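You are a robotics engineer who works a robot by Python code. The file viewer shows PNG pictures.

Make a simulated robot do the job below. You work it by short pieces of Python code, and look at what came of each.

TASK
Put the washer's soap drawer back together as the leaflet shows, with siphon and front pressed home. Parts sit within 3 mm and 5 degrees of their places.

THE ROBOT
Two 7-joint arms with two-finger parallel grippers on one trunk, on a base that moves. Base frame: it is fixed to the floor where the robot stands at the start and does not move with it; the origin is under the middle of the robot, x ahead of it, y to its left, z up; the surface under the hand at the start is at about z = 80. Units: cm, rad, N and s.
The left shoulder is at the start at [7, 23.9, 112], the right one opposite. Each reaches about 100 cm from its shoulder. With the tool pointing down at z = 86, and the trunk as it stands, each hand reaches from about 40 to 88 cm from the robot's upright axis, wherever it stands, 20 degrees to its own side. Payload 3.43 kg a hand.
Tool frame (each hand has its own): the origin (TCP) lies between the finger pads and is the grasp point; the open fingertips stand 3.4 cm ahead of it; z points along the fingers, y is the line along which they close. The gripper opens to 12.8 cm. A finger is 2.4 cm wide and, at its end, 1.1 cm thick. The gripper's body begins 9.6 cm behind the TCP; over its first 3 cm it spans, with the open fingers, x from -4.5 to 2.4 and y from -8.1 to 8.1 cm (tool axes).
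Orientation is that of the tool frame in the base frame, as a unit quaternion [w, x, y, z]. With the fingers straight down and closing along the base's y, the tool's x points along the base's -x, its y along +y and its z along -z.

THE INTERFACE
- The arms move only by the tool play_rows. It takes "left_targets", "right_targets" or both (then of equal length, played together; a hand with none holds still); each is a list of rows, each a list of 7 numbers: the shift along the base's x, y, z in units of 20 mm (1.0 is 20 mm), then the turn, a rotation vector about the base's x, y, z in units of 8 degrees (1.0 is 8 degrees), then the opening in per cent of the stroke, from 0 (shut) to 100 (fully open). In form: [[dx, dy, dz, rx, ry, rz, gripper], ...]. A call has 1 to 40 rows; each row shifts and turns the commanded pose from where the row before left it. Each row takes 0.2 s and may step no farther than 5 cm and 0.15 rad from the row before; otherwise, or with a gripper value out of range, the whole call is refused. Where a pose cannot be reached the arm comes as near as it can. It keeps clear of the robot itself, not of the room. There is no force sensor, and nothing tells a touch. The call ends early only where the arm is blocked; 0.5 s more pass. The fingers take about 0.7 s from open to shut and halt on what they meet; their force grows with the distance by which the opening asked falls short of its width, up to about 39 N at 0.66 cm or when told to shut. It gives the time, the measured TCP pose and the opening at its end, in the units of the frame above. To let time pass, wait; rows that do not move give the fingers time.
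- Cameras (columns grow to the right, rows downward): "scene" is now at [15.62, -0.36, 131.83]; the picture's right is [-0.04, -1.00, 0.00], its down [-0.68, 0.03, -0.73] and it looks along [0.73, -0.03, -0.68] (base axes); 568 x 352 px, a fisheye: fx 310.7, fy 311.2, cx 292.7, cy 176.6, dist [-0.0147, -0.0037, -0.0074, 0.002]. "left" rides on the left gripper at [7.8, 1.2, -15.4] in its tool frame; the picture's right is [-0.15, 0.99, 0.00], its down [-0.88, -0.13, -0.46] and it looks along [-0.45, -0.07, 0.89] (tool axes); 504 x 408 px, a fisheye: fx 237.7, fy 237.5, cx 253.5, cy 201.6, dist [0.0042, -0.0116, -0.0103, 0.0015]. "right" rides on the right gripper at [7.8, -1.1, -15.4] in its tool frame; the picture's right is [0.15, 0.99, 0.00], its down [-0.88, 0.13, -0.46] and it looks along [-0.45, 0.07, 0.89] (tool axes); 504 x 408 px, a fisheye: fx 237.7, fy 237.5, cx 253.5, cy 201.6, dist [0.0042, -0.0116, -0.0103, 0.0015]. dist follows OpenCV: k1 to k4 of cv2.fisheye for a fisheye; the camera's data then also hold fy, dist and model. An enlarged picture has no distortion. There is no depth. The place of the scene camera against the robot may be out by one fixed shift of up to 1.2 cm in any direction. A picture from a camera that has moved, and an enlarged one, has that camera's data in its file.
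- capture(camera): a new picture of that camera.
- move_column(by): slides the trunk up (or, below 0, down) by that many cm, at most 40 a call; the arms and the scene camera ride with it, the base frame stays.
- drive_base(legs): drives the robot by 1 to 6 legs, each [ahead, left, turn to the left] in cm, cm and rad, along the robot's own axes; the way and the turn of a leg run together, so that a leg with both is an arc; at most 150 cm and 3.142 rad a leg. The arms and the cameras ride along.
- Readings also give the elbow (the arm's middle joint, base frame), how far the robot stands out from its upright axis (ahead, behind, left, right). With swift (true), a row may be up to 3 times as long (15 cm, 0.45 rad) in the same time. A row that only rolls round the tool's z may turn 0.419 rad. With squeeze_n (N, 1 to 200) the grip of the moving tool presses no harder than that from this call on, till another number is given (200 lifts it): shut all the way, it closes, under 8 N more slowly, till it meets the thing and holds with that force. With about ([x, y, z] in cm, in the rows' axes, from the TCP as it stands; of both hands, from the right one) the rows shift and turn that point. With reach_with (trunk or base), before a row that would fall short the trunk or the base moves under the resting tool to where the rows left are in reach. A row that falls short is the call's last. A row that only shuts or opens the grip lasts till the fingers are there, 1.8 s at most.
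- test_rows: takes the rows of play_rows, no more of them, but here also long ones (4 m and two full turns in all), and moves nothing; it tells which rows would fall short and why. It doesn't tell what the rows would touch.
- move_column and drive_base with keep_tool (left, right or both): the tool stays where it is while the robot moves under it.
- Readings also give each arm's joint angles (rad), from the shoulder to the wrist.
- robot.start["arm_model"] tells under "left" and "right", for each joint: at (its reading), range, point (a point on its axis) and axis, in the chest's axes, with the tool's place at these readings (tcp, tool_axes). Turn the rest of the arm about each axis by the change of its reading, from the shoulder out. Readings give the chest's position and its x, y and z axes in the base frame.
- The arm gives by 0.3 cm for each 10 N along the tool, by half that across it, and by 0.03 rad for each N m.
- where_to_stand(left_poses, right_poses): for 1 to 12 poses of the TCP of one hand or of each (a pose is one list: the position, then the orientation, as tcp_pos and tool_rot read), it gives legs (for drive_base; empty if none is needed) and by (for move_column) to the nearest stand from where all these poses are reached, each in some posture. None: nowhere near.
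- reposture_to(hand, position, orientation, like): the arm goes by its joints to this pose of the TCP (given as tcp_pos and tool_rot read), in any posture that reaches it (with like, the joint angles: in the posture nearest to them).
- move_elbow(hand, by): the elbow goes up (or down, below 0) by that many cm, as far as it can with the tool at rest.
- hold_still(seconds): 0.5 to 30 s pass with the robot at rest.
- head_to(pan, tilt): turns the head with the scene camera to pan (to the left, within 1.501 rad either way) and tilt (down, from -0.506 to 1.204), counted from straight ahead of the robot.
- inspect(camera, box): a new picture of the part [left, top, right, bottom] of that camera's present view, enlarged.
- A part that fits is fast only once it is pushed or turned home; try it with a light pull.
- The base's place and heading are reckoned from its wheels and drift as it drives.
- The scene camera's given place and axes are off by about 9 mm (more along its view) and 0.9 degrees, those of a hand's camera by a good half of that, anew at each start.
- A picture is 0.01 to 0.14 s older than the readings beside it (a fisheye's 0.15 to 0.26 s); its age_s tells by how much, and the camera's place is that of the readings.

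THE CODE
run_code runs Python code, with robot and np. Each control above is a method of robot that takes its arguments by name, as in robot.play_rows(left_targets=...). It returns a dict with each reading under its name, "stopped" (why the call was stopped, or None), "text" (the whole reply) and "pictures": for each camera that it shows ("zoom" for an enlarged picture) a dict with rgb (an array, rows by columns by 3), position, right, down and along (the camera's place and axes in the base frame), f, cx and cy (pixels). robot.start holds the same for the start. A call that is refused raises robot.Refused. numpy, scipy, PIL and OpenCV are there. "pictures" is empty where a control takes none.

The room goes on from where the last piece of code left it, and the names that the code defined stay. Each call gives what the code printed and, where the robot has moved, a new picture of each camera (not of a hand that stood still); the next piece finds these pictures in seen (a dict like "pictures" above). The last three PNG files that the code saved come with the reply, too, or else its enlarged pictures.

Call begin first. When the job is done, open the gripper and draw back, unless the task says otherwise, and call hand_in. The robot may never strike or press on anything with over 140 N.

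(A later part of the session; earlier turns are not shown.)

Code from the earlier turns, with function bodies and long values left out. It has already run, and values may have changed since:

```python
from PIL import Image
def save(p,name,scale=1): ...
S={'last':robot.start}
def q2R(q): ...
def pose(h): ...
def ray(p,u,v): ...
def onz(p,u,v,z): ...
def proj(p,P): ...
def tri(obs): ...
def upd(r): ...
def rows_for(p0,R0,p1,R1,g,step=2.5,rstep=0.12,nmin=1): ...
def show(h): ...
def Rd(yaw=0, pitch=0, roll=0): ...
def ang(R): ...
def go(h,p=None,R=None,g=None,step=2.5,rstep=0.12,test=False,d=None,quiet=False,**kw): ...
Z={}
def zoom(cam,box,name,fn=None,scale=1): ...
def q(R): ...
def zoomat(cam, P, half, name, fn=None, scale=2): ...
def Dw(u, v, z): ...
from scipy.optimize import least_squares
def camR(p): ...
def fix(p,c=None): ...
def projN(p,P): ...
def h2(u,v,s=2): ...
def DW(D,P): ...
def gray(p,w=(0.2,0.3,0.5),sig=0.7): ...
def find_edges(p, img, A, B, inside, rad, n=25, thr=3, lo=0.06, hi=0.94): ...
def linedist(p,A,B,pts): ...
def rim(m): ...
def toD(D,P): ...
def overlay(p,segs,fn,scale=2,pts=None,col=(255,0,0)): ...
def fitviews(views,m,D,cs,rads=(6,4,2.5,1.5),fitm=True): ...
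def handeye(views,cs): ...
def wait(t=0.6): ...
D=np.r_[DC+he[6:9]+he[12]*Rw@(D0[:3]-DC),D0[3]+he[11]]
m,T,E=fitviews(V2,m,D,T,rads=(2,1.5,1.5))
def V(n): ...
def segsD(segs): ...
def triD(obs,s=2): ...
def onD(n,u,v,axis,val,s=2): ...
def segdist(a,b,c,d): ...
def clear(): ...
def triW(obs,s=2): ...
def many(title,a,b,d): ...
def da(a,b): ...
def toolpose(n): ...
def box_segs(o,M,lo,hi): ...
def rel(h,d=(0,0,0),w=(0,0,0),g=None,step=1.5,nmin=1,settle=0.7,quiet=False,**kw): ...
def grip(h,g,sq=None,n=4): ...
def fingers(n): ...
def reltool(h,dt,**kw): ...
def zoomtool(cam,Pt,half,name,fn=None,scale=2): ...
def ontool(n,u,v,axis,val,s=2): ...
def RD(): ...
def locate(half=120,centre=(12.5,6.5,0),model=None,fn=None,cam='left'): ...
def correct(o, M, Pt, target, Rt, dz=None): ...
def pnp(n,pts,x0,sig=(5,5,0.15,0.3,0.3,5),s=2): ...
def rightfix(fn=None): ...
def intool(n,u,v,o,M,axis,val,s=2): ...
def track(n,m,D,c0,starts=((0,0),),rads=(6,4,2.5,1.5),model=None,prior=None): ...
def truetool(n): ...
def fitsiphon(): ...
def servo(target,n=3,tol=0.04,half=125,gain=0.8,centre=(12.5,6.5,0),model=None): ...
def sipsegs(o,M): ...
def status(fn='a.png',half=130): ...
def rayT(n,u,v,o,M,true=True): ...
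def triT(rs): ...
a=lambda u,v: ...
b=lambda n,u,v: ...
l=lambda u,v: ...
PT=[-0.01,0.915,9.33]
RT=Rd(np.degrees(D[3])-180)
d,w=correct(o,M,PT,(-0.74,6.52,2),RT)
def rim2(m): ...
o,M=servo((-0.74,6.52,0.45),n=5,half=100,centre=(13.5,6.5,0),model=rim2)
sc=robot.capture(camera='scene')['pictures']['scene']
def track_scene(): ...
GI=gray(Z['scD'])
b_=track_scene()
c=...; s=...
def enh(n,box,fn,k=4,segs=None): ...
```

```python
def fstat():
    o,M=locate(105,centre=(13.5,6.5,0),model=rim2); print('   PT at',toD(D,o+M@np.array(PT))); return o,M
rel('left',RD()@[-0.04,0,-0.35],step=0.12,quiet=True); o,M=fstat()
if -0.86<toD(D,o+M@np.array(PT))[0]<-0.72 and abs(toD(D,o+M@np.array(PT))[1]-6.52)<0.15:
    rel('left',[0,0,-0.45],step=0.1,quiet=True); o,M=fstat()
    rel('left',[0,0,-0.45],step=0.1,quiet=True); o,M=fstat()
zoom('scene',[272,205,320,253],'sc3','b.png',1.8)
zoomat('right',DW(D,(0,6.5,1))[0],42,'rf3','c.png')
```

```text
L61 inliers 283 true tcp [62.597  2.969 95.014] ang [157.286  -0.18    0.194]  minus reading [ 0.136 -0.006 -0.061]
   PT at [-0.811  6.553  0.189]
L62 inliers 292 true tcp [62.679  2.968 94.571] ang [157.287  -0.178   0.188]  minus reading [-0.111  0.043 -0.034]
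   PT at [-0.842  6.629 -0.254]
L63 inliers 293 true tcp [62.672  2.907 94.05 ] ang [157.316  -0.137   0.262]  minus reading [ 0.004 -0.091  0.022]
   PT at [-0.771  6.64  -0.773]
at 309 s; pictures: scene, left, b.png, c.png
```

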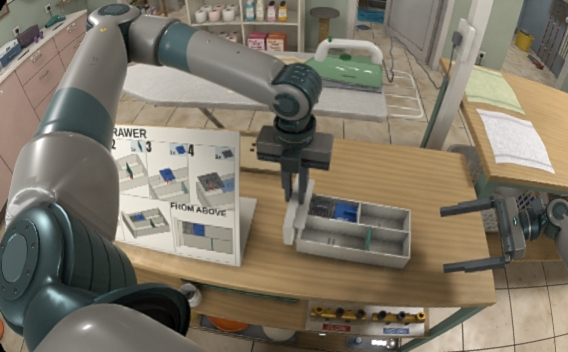

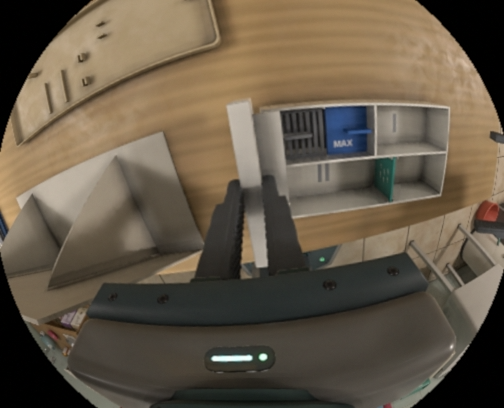

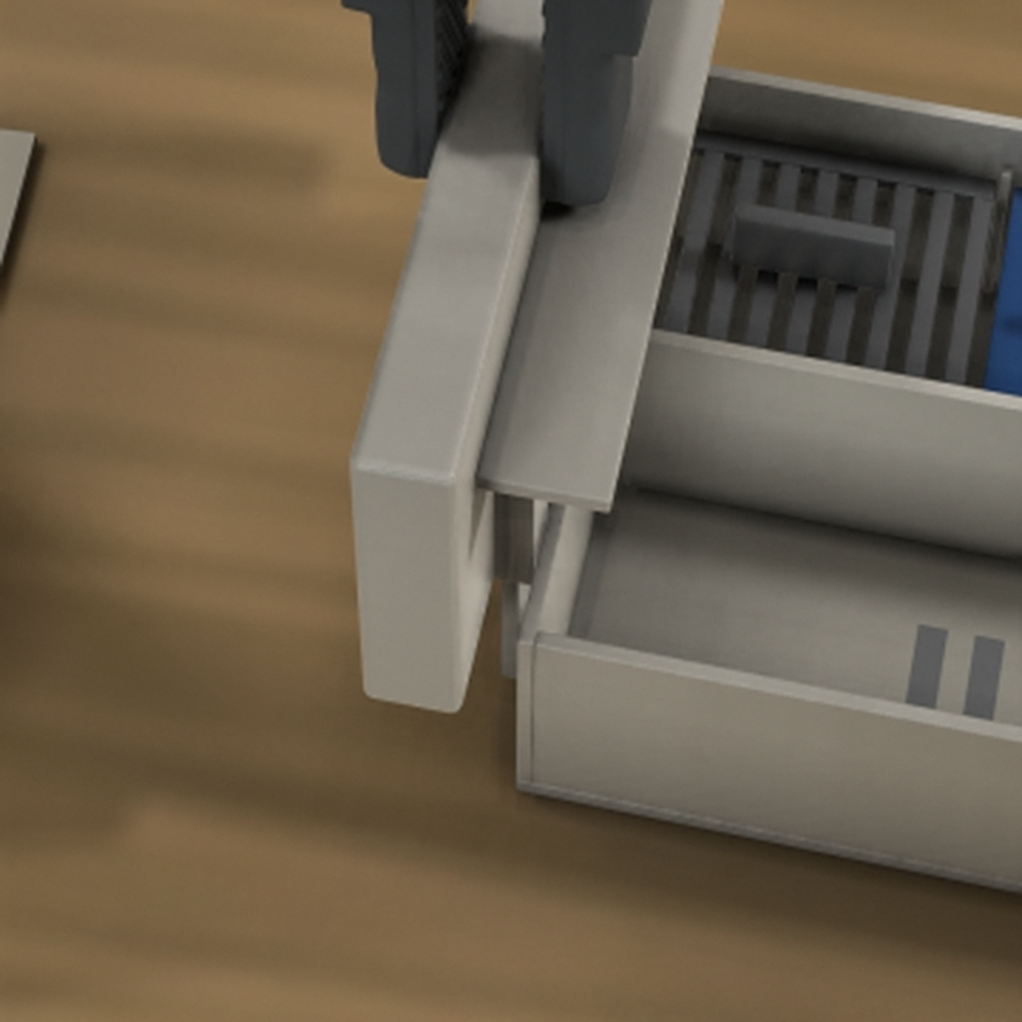

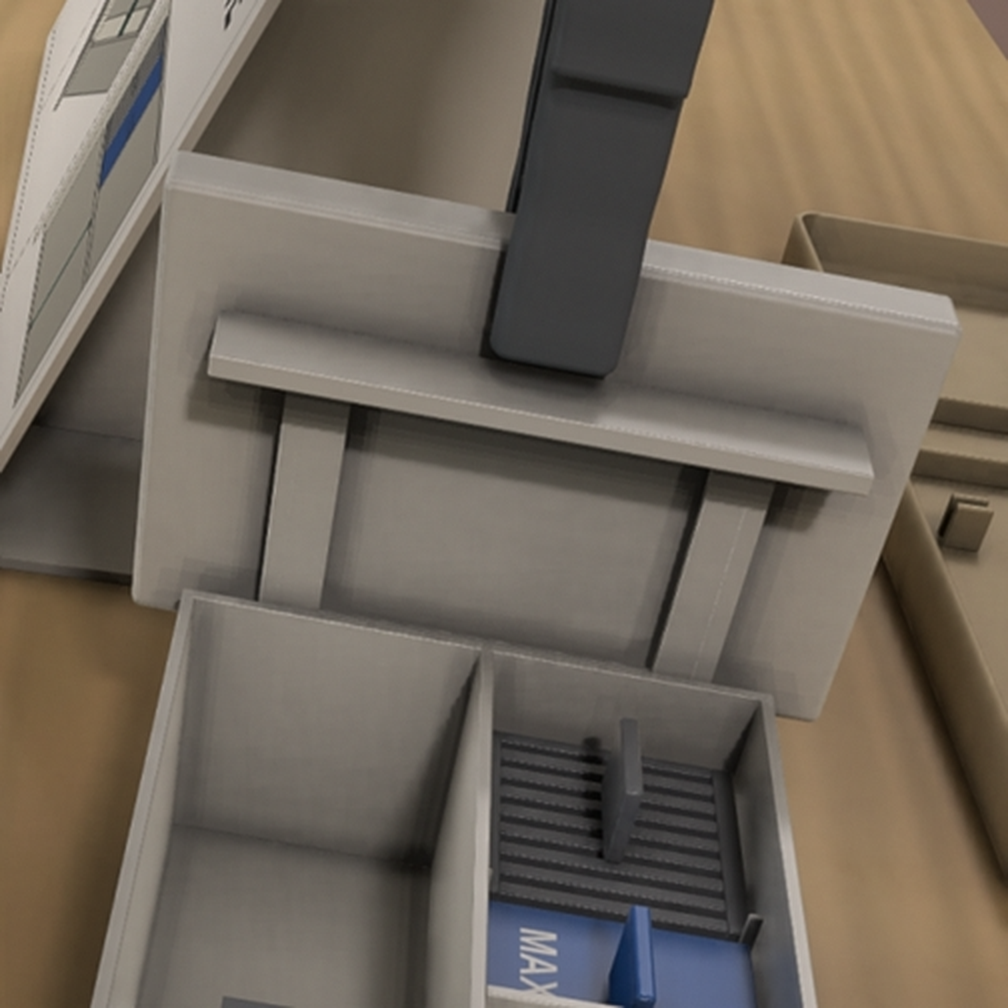

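```python
zprev=toD(D,o+M@np.array(PT))[2]
for k in range(3):
    P=toD(D,o+M@np.array(PT))
    rel('left',RD()@[np.clip(-0.77-P[0],-0.05,0.05)*0.6,np.clip(6.53-P[1],-0.1,0.1)*0.7,-1.15],step=0.15,quiet=True); o,M=fstat(); clear()
    z=toD(D,o+M@np.array(PT))[2]
    if zprev-z<0.85: print('lagging'); break
    zprev=z
zoom('scene',[262,195,330,263],'sc3','b.png',1.8)
zoomat('right',DW(D,(0,6.5,0))[0],42,'rf3','c.png')
```

```text
L64 inliers 296 true tcp [62.542  2.951 92.919] ang [157.289  -0.184   0.345]  minus reading [-0.183  0.04   0.018]
   PT at [-0.748  6.51  -1.903]
leaflet clearance: forearm axis 13.4, hand axis 11.4, camera 14.4
L65 inliers 293 true tcp [62.571  2.835 91.844] ang [157.139   0.018  -0.124]  minus reading [-0.079 -0.012  0.006]
   PT at [-0.729  6.546 -2.986]
leaflet clearance: forearm axis 12.5, hand axis 11.5, camera 14.3
L66 inliers 171 true tcp [62.514  2.872 90.632] ang [157.009  -0.139  -0.016]  minus reading [-0.101 -0.092 -0.033]
   PT at [-0.723  6.503 -4.196]
leaflet clearance: forearm axis 11.6, hand axis 11.6, camera 14.2
at 317 s; pictures: scene, left, b.png, c.png
```

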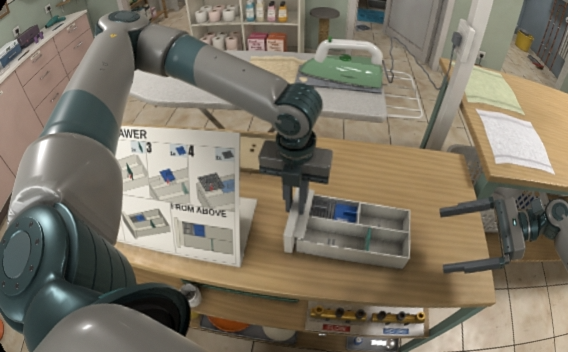

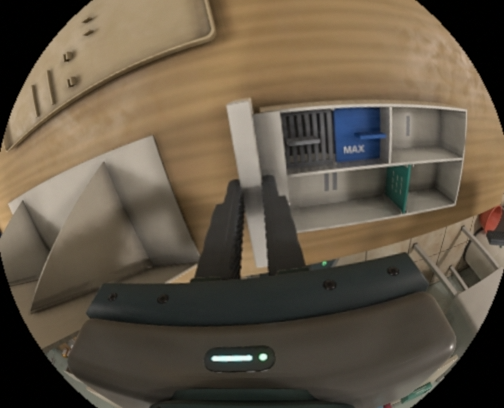

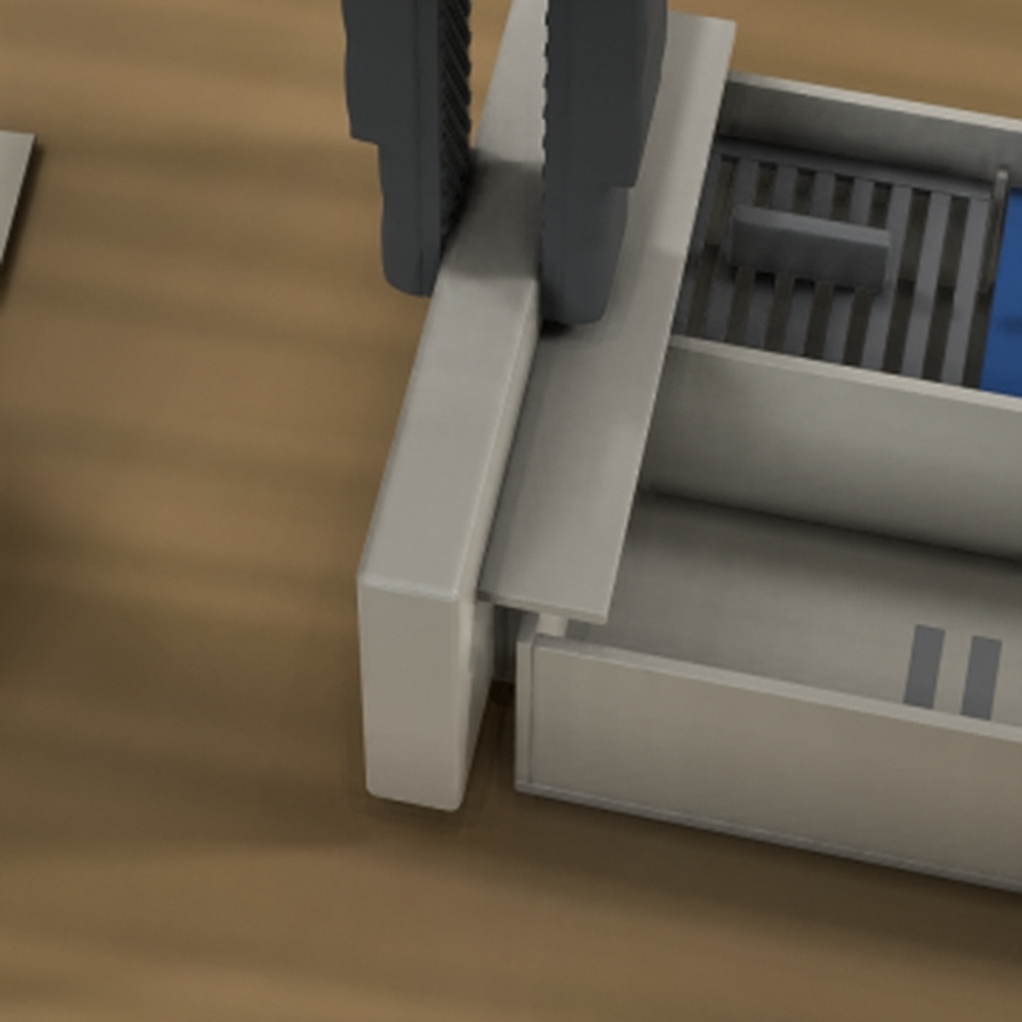

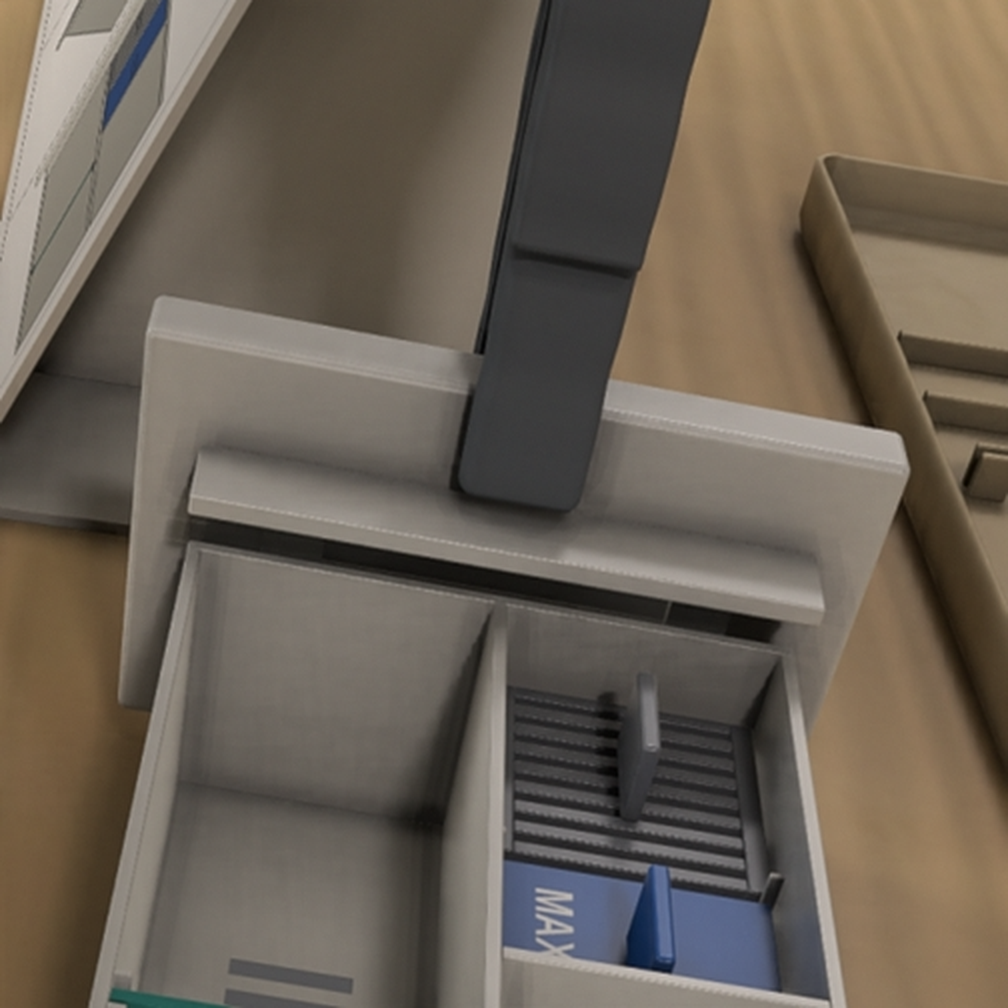

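```python
cmd=0
for k in range(7):
    rel('left',[0,0,-0.3],step=0.15,quiet=True); cmd+=0.3
    o,M=locate(118,centre=(13.5,6.5,0),model=rim2); P=toD(D,o+M@np.array(PT)); print('   cmd %.1f PT at'%cmd,P,'read z',pose('left')[0][2],'lag %.2f'%(cmd-(-4.196-P[2])))
    if cmd-(-4.196-P[2])>0.85: break
zoom('scene',[262,195,330,263],'sc3','b.png',1.8)
zoomat('right',DW(D,(0,6.5,0))[0],42,'rf3','c.png')
zoomtool('left',[1,0,2],125,'f13','a.png')
```

```text
L67 inliers 167 true tcp [62.536  2.864 90.371] ang [156.963  -0.097  -0.165]  minus reading [-0.007  0.031 -0.053]
   cmd 0.3 PT at [-0.748  6.519 -4.46 ] read z 90.43 lag 0.04
L68 inliers 189 true tcp [62.507  2.887 90.051] ang [156.982  -0.15   -0.166]  minus reading [-0.104 -0.057 -0.025]
   cmd 0.6 PT at [-0.758  6.492 -4.779] read z 90.14 lag 0.02
L69 inliers 195 true tcp [62.525  2.841 89.838] ang [156.942   0.003  -0.217]  minus reading [-0.023  0.008 -0.03 ]
   cmd 0.9 PT at [-0.731  6.501 -4.993] read z 89.98 lag 0.10
L70 inliers 190 true tcp [62.525  2.873 89.558] ang [156.98   -0.161  -0.046]  minus reading [ 0.027  0.004 -0.035]
   cmd 1.2 PT at [-0.733  6.516 -5.271] read z 89.57 lag 0.13
L71 inliers 192 true tcp [62.518  2.867 89.548] ang [156.981  -0.164  -0.039]  minus reading [ 0.02   0.001 -0.034]
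   cmd 1.5 PT at [-0.724  6.512 -5.28 ] read z 89.57 lag 0.42
L72 inliers 190 true tcp [62.52   2.867 89.551] ang [156.981  -0.161  -0.066]  minus reading [ 0.02   0.014 -0.032]
   cmd 1.8 PT at [-0.728  6.513 -5.278] read z 89.57 lag 0.72
L73 inliers 195 true tcp [62.518  2.862 89.541] ang [156.984  -0.148  -0.057]  minus reading [ 0.011  0.018 -0.033]
   cmd 2.1 PT at [-0.722  6.512 -5.287] read z 89.56 lag 1.01
at 327 s; pictures: scene, left, b.png, c.png, a.png
```

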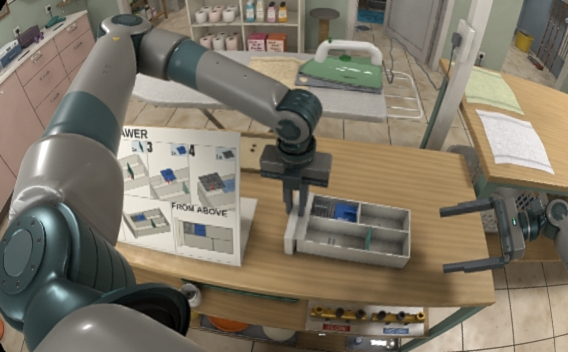

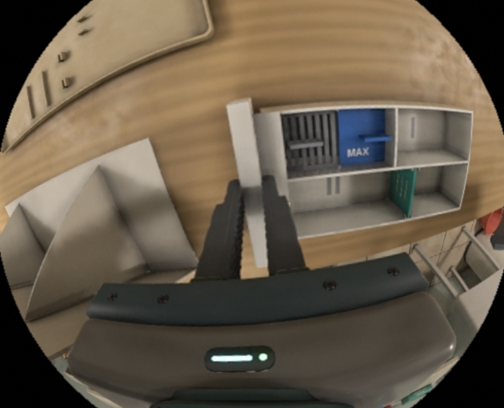

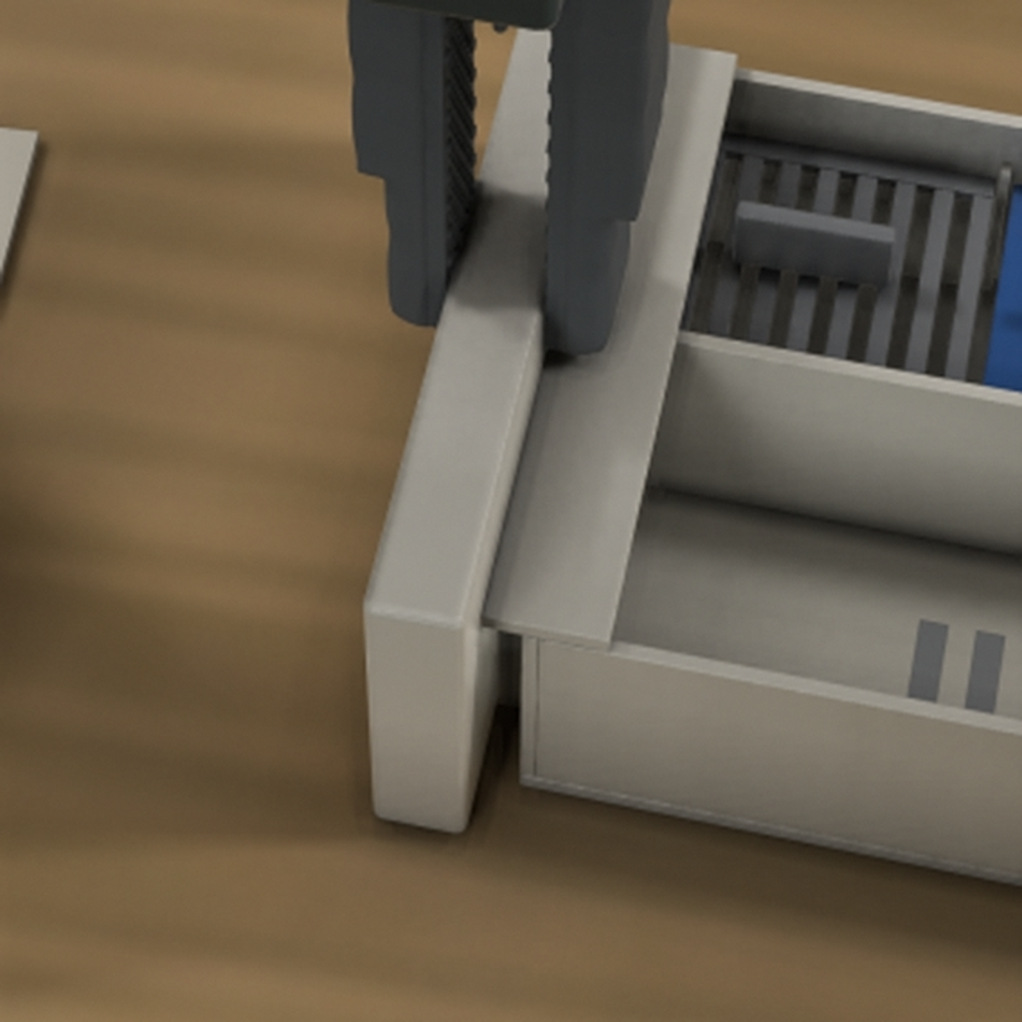

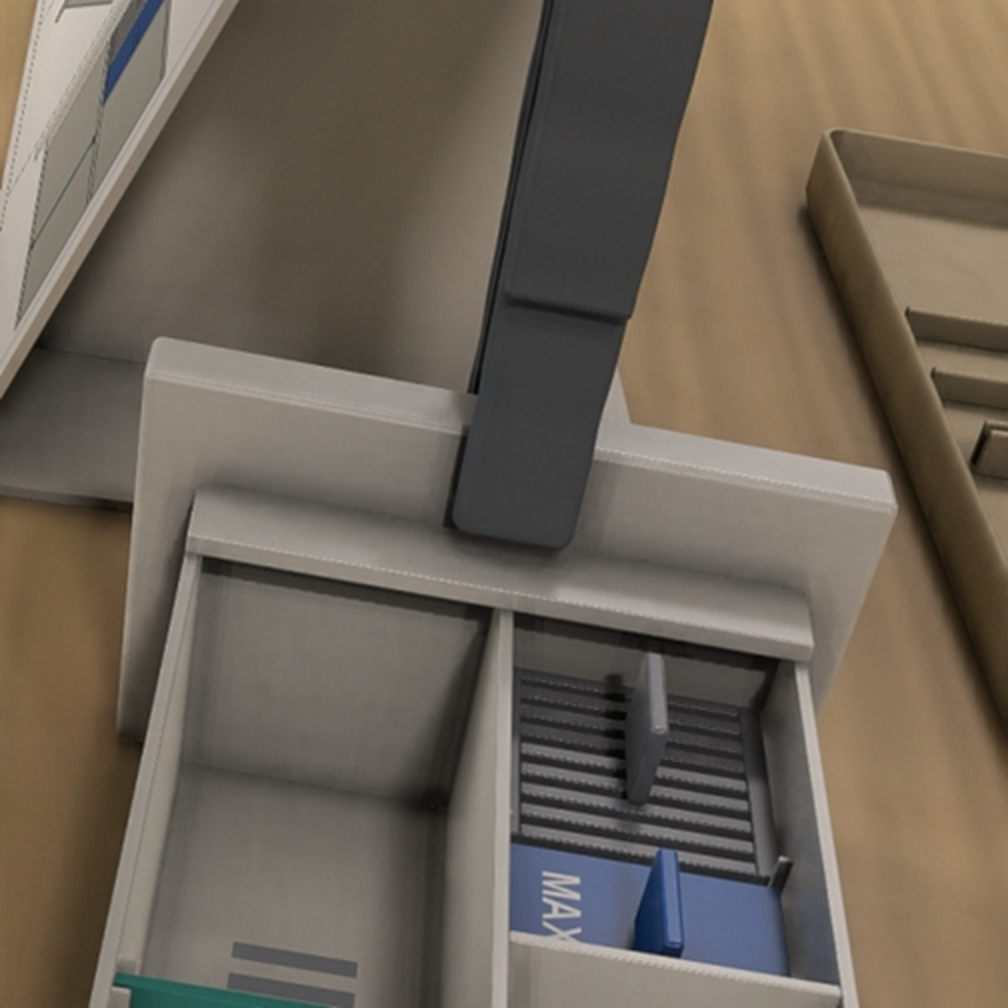

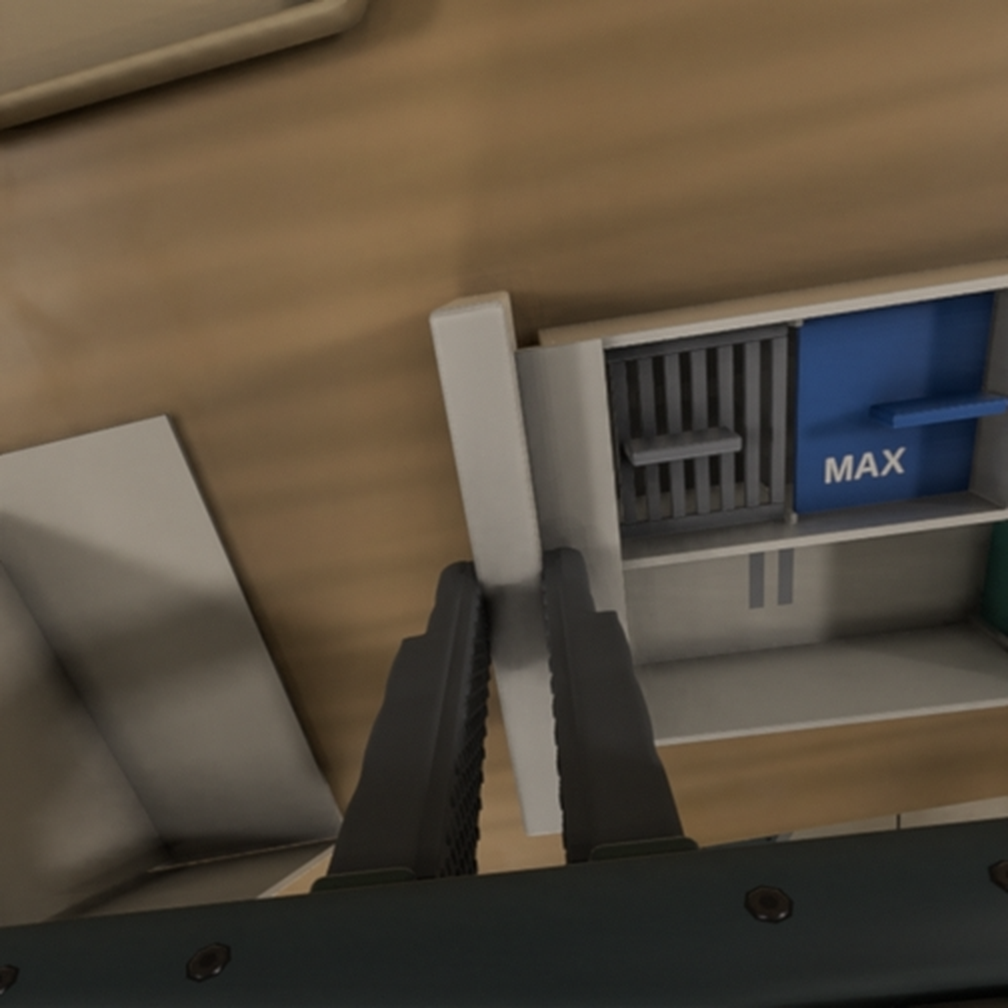

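```python
rel('left',[0,0,1.0],step=0.2); zoomat('right',DW(D,(0,6.5,0))[0],42,'rf4'); 
rel('left',[0,0,0.5],step=0.12); zoomat('right',DW(D,(0,6.5,0))[0],42,'rf5')
im=Image.new('RGB',(2016,1008))
for k,n in enumerate(('rf4','rf5')): im.paste(Image.fromarray(Z[n]['rgb']).resize((1008,1008),Image.LANCZOS),(k*1008,0))
im.save('a.png')
zoom('scene',[262,195,330,263],'sc3','b.png',1.8)
```

```text
left pos [62.65  2.79 89.57] yaw,tilt [157.043  -0.089  -0.135] gap 1.67 elbow [75.87, 31.58, 124.77] j [1.663, 0.935, -2.03, 2.248, 1.361, -1.239, -1.419] t 328.6
left pos [62.72  2.65 90.15] yaw,tilt [157.267  -0.089  -0.72 ] gap 1.67 elbow [75.99, 31.59, 125.29] j [1.674, 0.93, -2.025, 2.246, 1.377, -1.255, -1.419] t 330.7
at 331 s; pictures: scene, left, b.png
```

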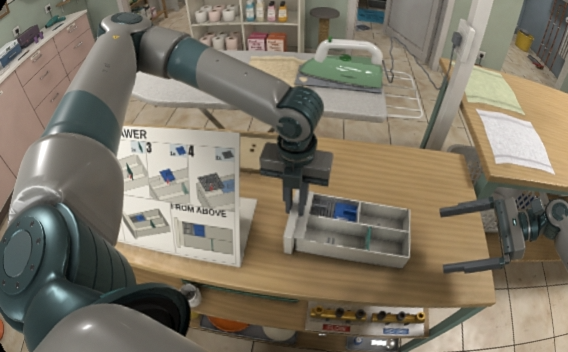

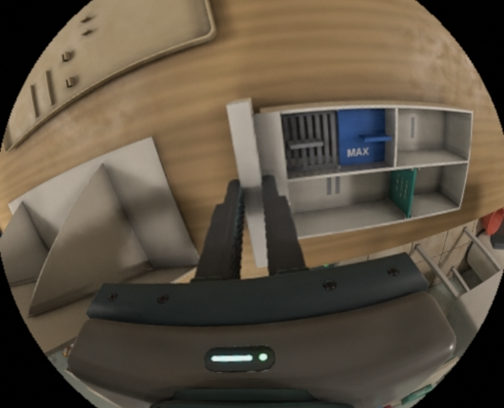

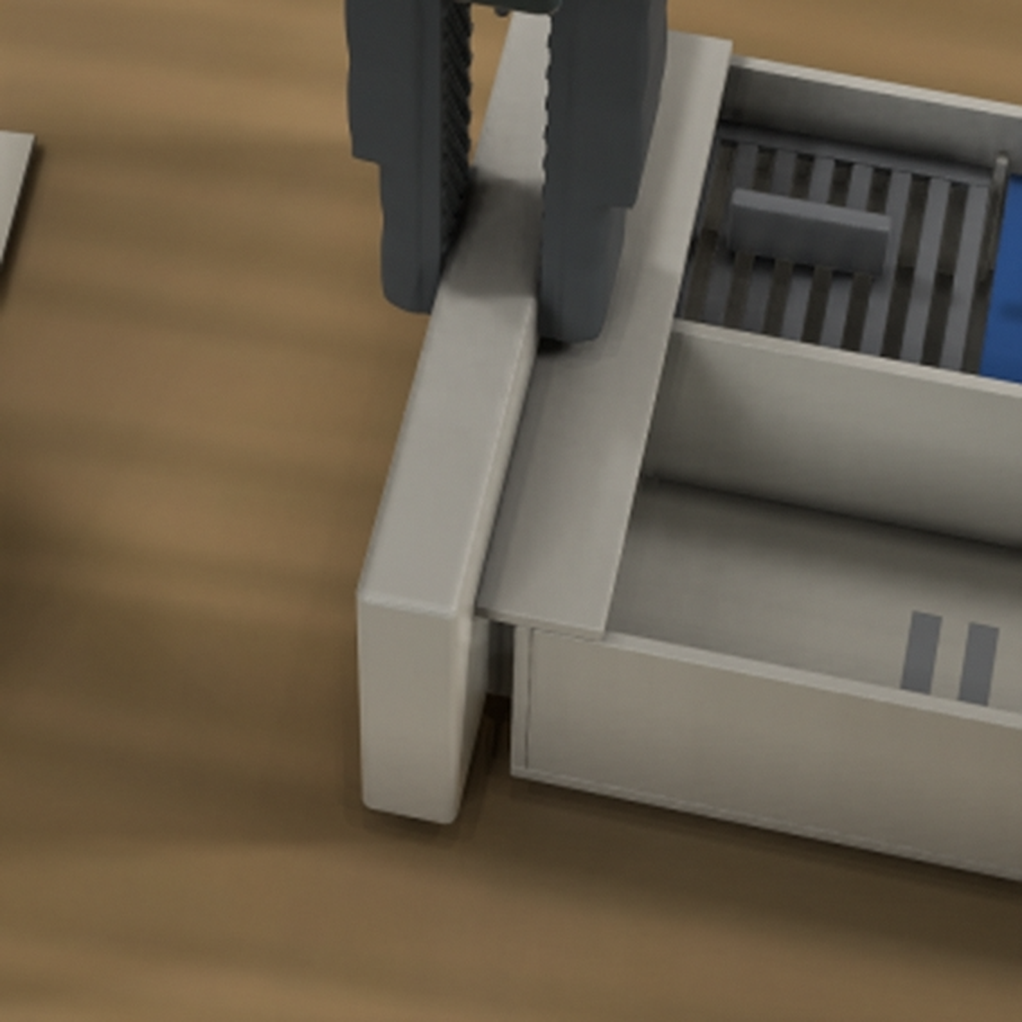

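```python
rel('left',[0,0,-1.0],step=0.15); rel('left',[0,0,0.5],step=0.15)
grip('left',26)
rel('left',[0,0,4],step=0.8,settle=0,quiet=True); rel('left',RD()@[4,0,7],step=2,settle=0,quiet=True)
go('left',DW(D,(9,5.5,17))[0],Rd(-202.85),g=100); wait(0.8); clear()
o,M=locate(110,centre=(11,6.5,0),model=rim2); nA=S['n']; save(Z[nA],'a.png',2)
zoomat('left',DW(D,(4,7,0))[0],65,'z1','b.png'); T['z1']=T[nA]
zoomat('right',DW(D,(8,6.5,0))[0],62,'z2','c.png'); T['z2']=rightfix()
```

```text
left pos [62.55  2.81 89.67] yaw,tilt [157.268  -0.      0.   ] gap 1.67 elbow [76.14, 31.87, 124.82] j [1.658, 0.937, -2.025, 2.244, 1.36, -1.241, -1.421] t 333.1
left pos [62.7   2.8  89.66] yaw,tilt [157.155  -0.112  -0.023] gap 1.67 elbow [76.24, 31.91, 124.92] j [1.66, 0.939, -2.025, 2.248, 1.36, -1.241, -1.422] t 334.9
left pos [62.69  2.77 89.68] yaw,tilt [157.155  -0.112  -0.023] gap 3.36 elbow [75.99, 31.75, 124.95] j [1.66, 0.937, -2.025, 2.246, 1.361, -1.241, -1.422] t 336.8
left pos [ 57.61  -6.46 102.3 ] yaw,tilt [157.155  -0.023   0.112] gap 12.81 elbow [74.55, 22.23, 133.21] j [1.881, 0.693, -1.878, 2.18, 1.705, -1.349, -1.318] t 341.2
leaflet clearance: forearm axis 23.9, hand axis 22.0, camera 26.5
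L74 inliers 298 true tcp [ 57.388  -6.432 102.263] ang [157.133  -0.045   0.198]  minus reading [-0.144 -0.101 -0.07 ]
R75 211 [ 0.191 -0.178  0.444] [-0.052 -0.362 -0.644]
at 342 s; pictures: scene, left, a.png, b.png, c.png
```

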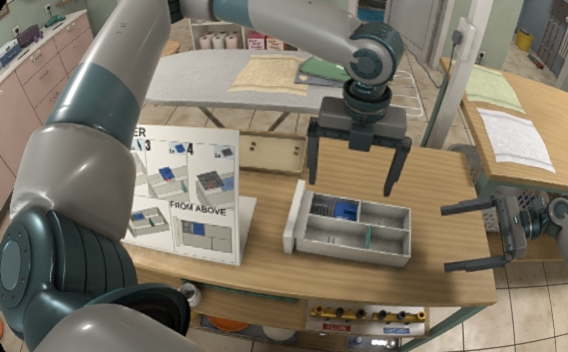

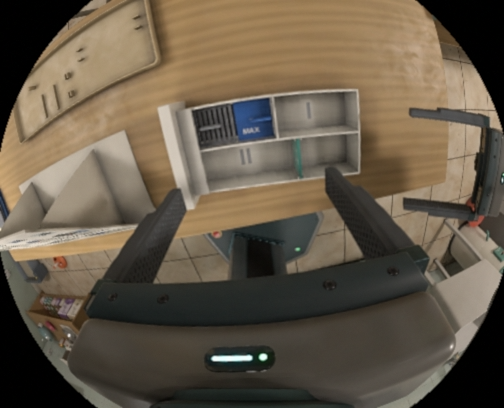

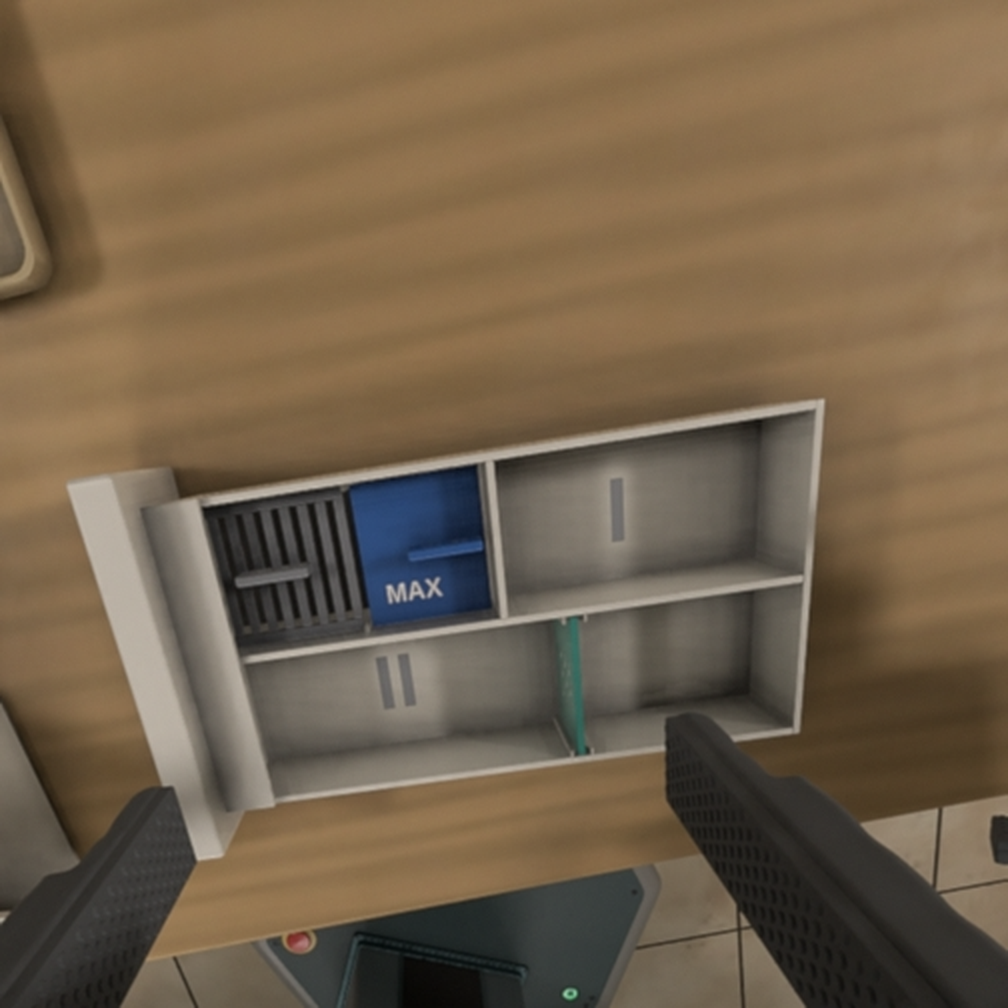

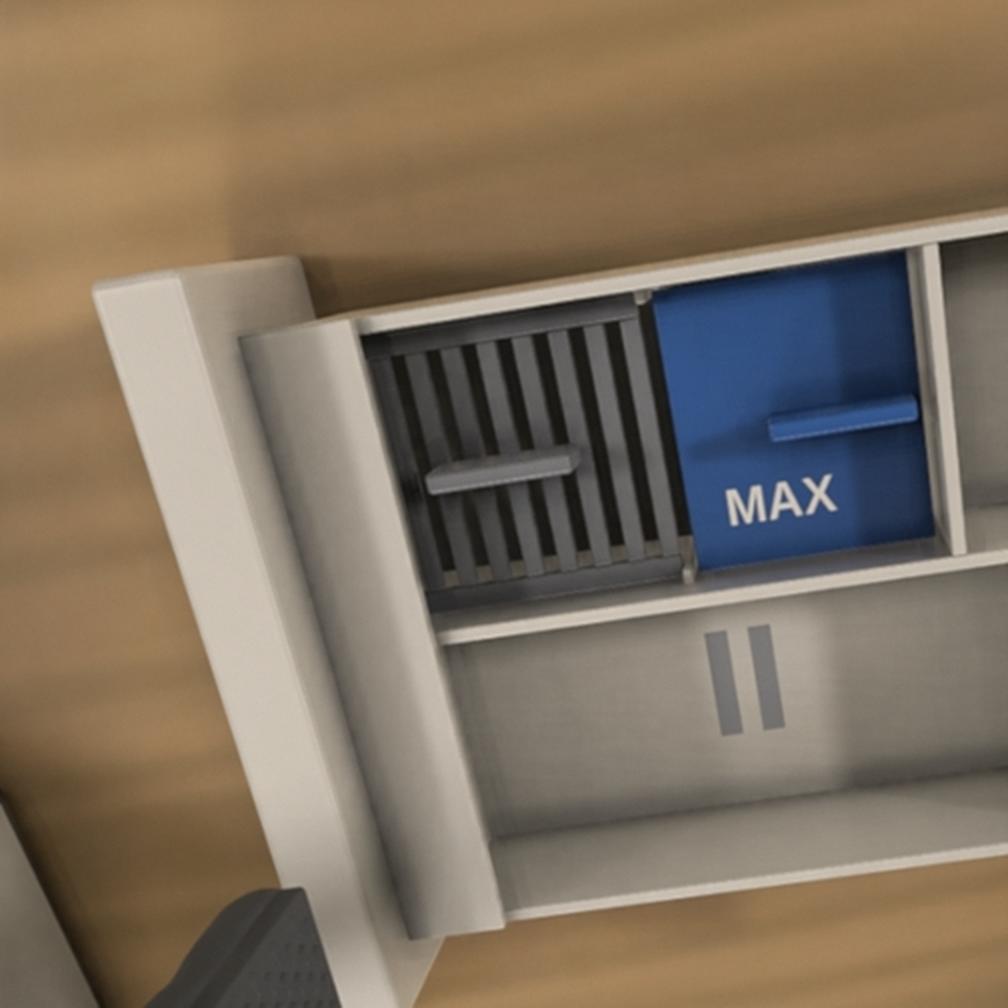

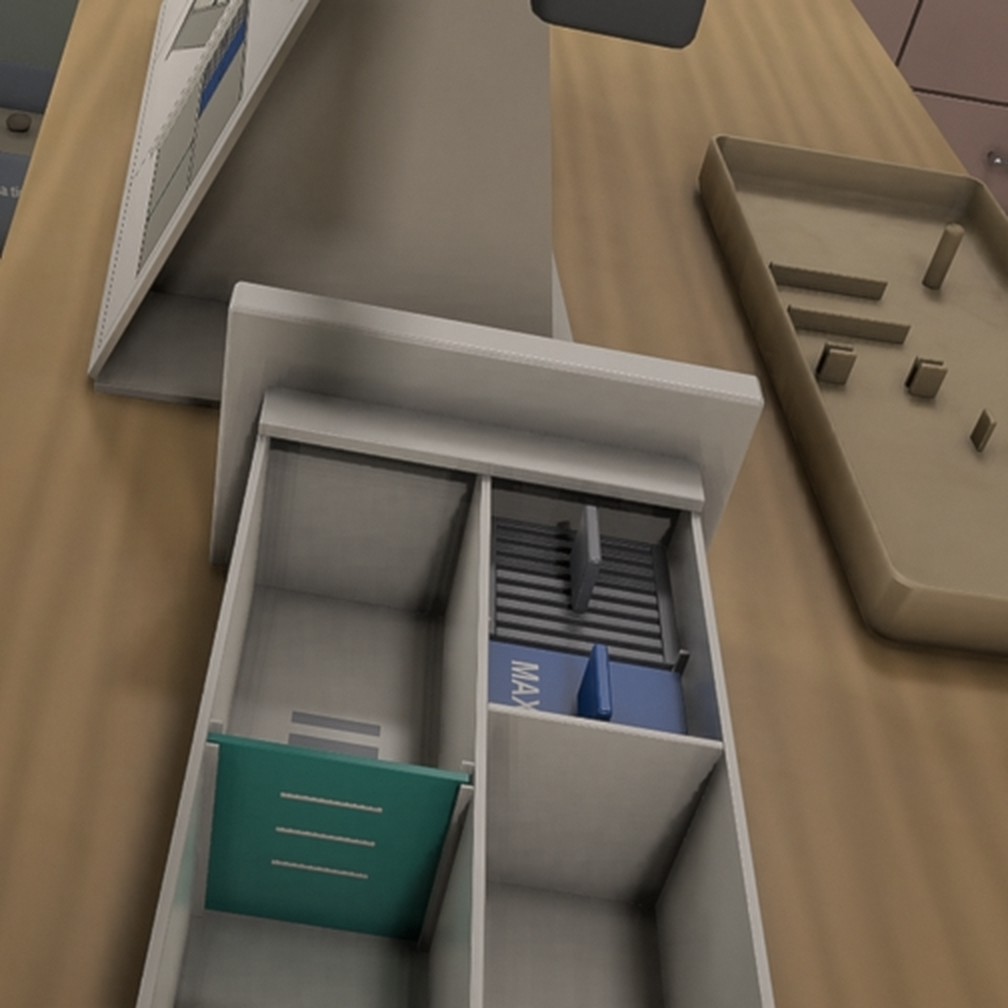

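```python
print('lip corners',triD([('z1',353,321),('z2',704,498)]),triD([('z1',503,927),('z2',260,424)]))
print('grid tab back end',triD([('z1',574,466),('z2',593,563)]),'siphon tab back end',triD([('z1',917,411),('z2',602,707)]))
print('siphon plate',[onD('z1',u,v,2,-1.52) for u,v in [(653,293),(700,571),(935,536),(903,253)]])
print('divider top',triD([(nA,573,618),('z2',468,777)]),triD([(nA,581,754),('z2',208,738)]))
go('right',d=[-3,-7,16],g=100); go('left',d=[-2,0,14],g=100); wait(1.0)
zoom('scene',[230,120,430,320],'fin','a.png',1.6)
```

```text
lip corners (array([ 1.595, 12.964,  0.502]), [0.009, 0.009]) (array([1.509, 0.035, 0.348]), [0.041, 0.041])
grid tab back end (array([ 5.155,  9.703, -0.041]), [0.035, 0.035]) siphon tab back end (array([12.117,  9.704,  0.087]), [0.036, 0.036])
siphon plate [array([ 7.187, 12.541, -1.52 ]), array([ 7.182,  6.931, -1.52 ]), array([12.333,  6.941, -1.52 ]), array([12.268, 12.548, -1.52 ])]
divider top (array([15.498,  6.395, -0.085]), [0.012, 0.012]) (array([15.523,  0.328, -0.161]), [0.015, 0.015])
right pos [ 42.66 -35.41 107.45] yaw,tilt [-113.048  -61.878   -0.219] gap 12.78 elbow [1.51, -47.7, 114.62] j [1.234, 0.782, -1.161, 1.525, -0.785, 1.395, -1.299] t 344.1
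left pos [ 55.76  -6.59 116.14] yaw,tilt [157.155  -0.045   0.225] gap 12.81 elbow [72.49, 23.21, 140.83] j [2.084, 0.674, -1.737, 2.122, 1.988, -1.501, -1.353] t 346.0
at 347 s; pictures: scene, right, left, a.png
```

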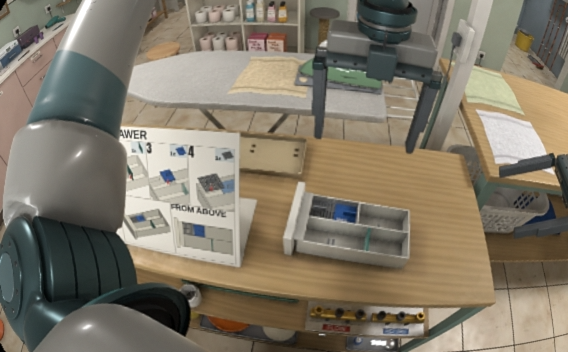

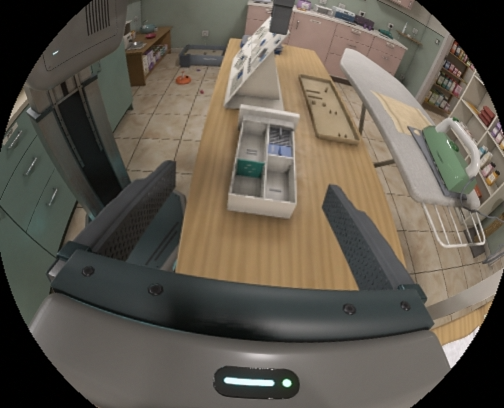

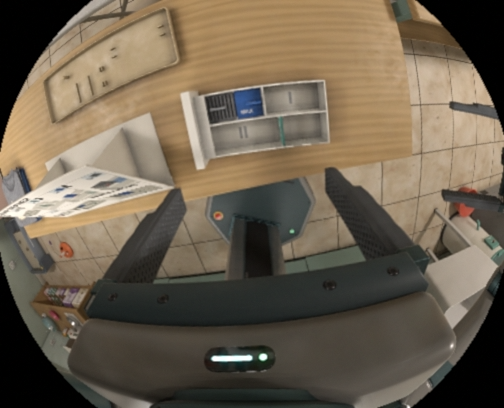

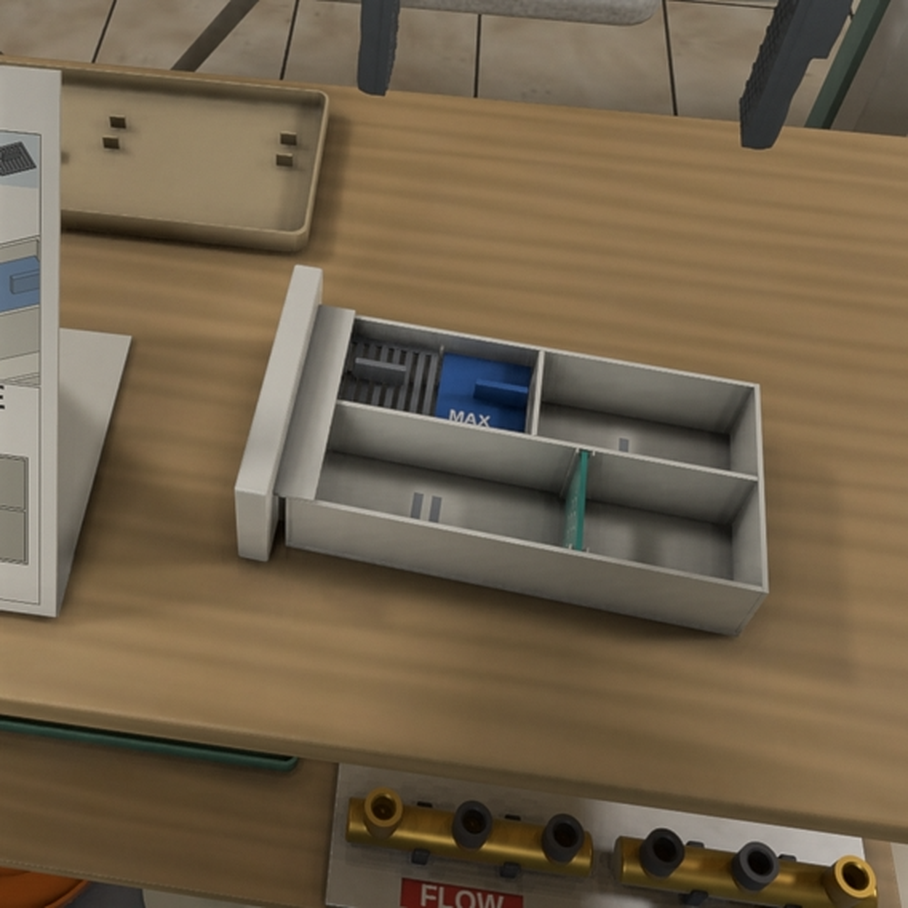

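Request:
hand_in()

```text
Handed in.
```

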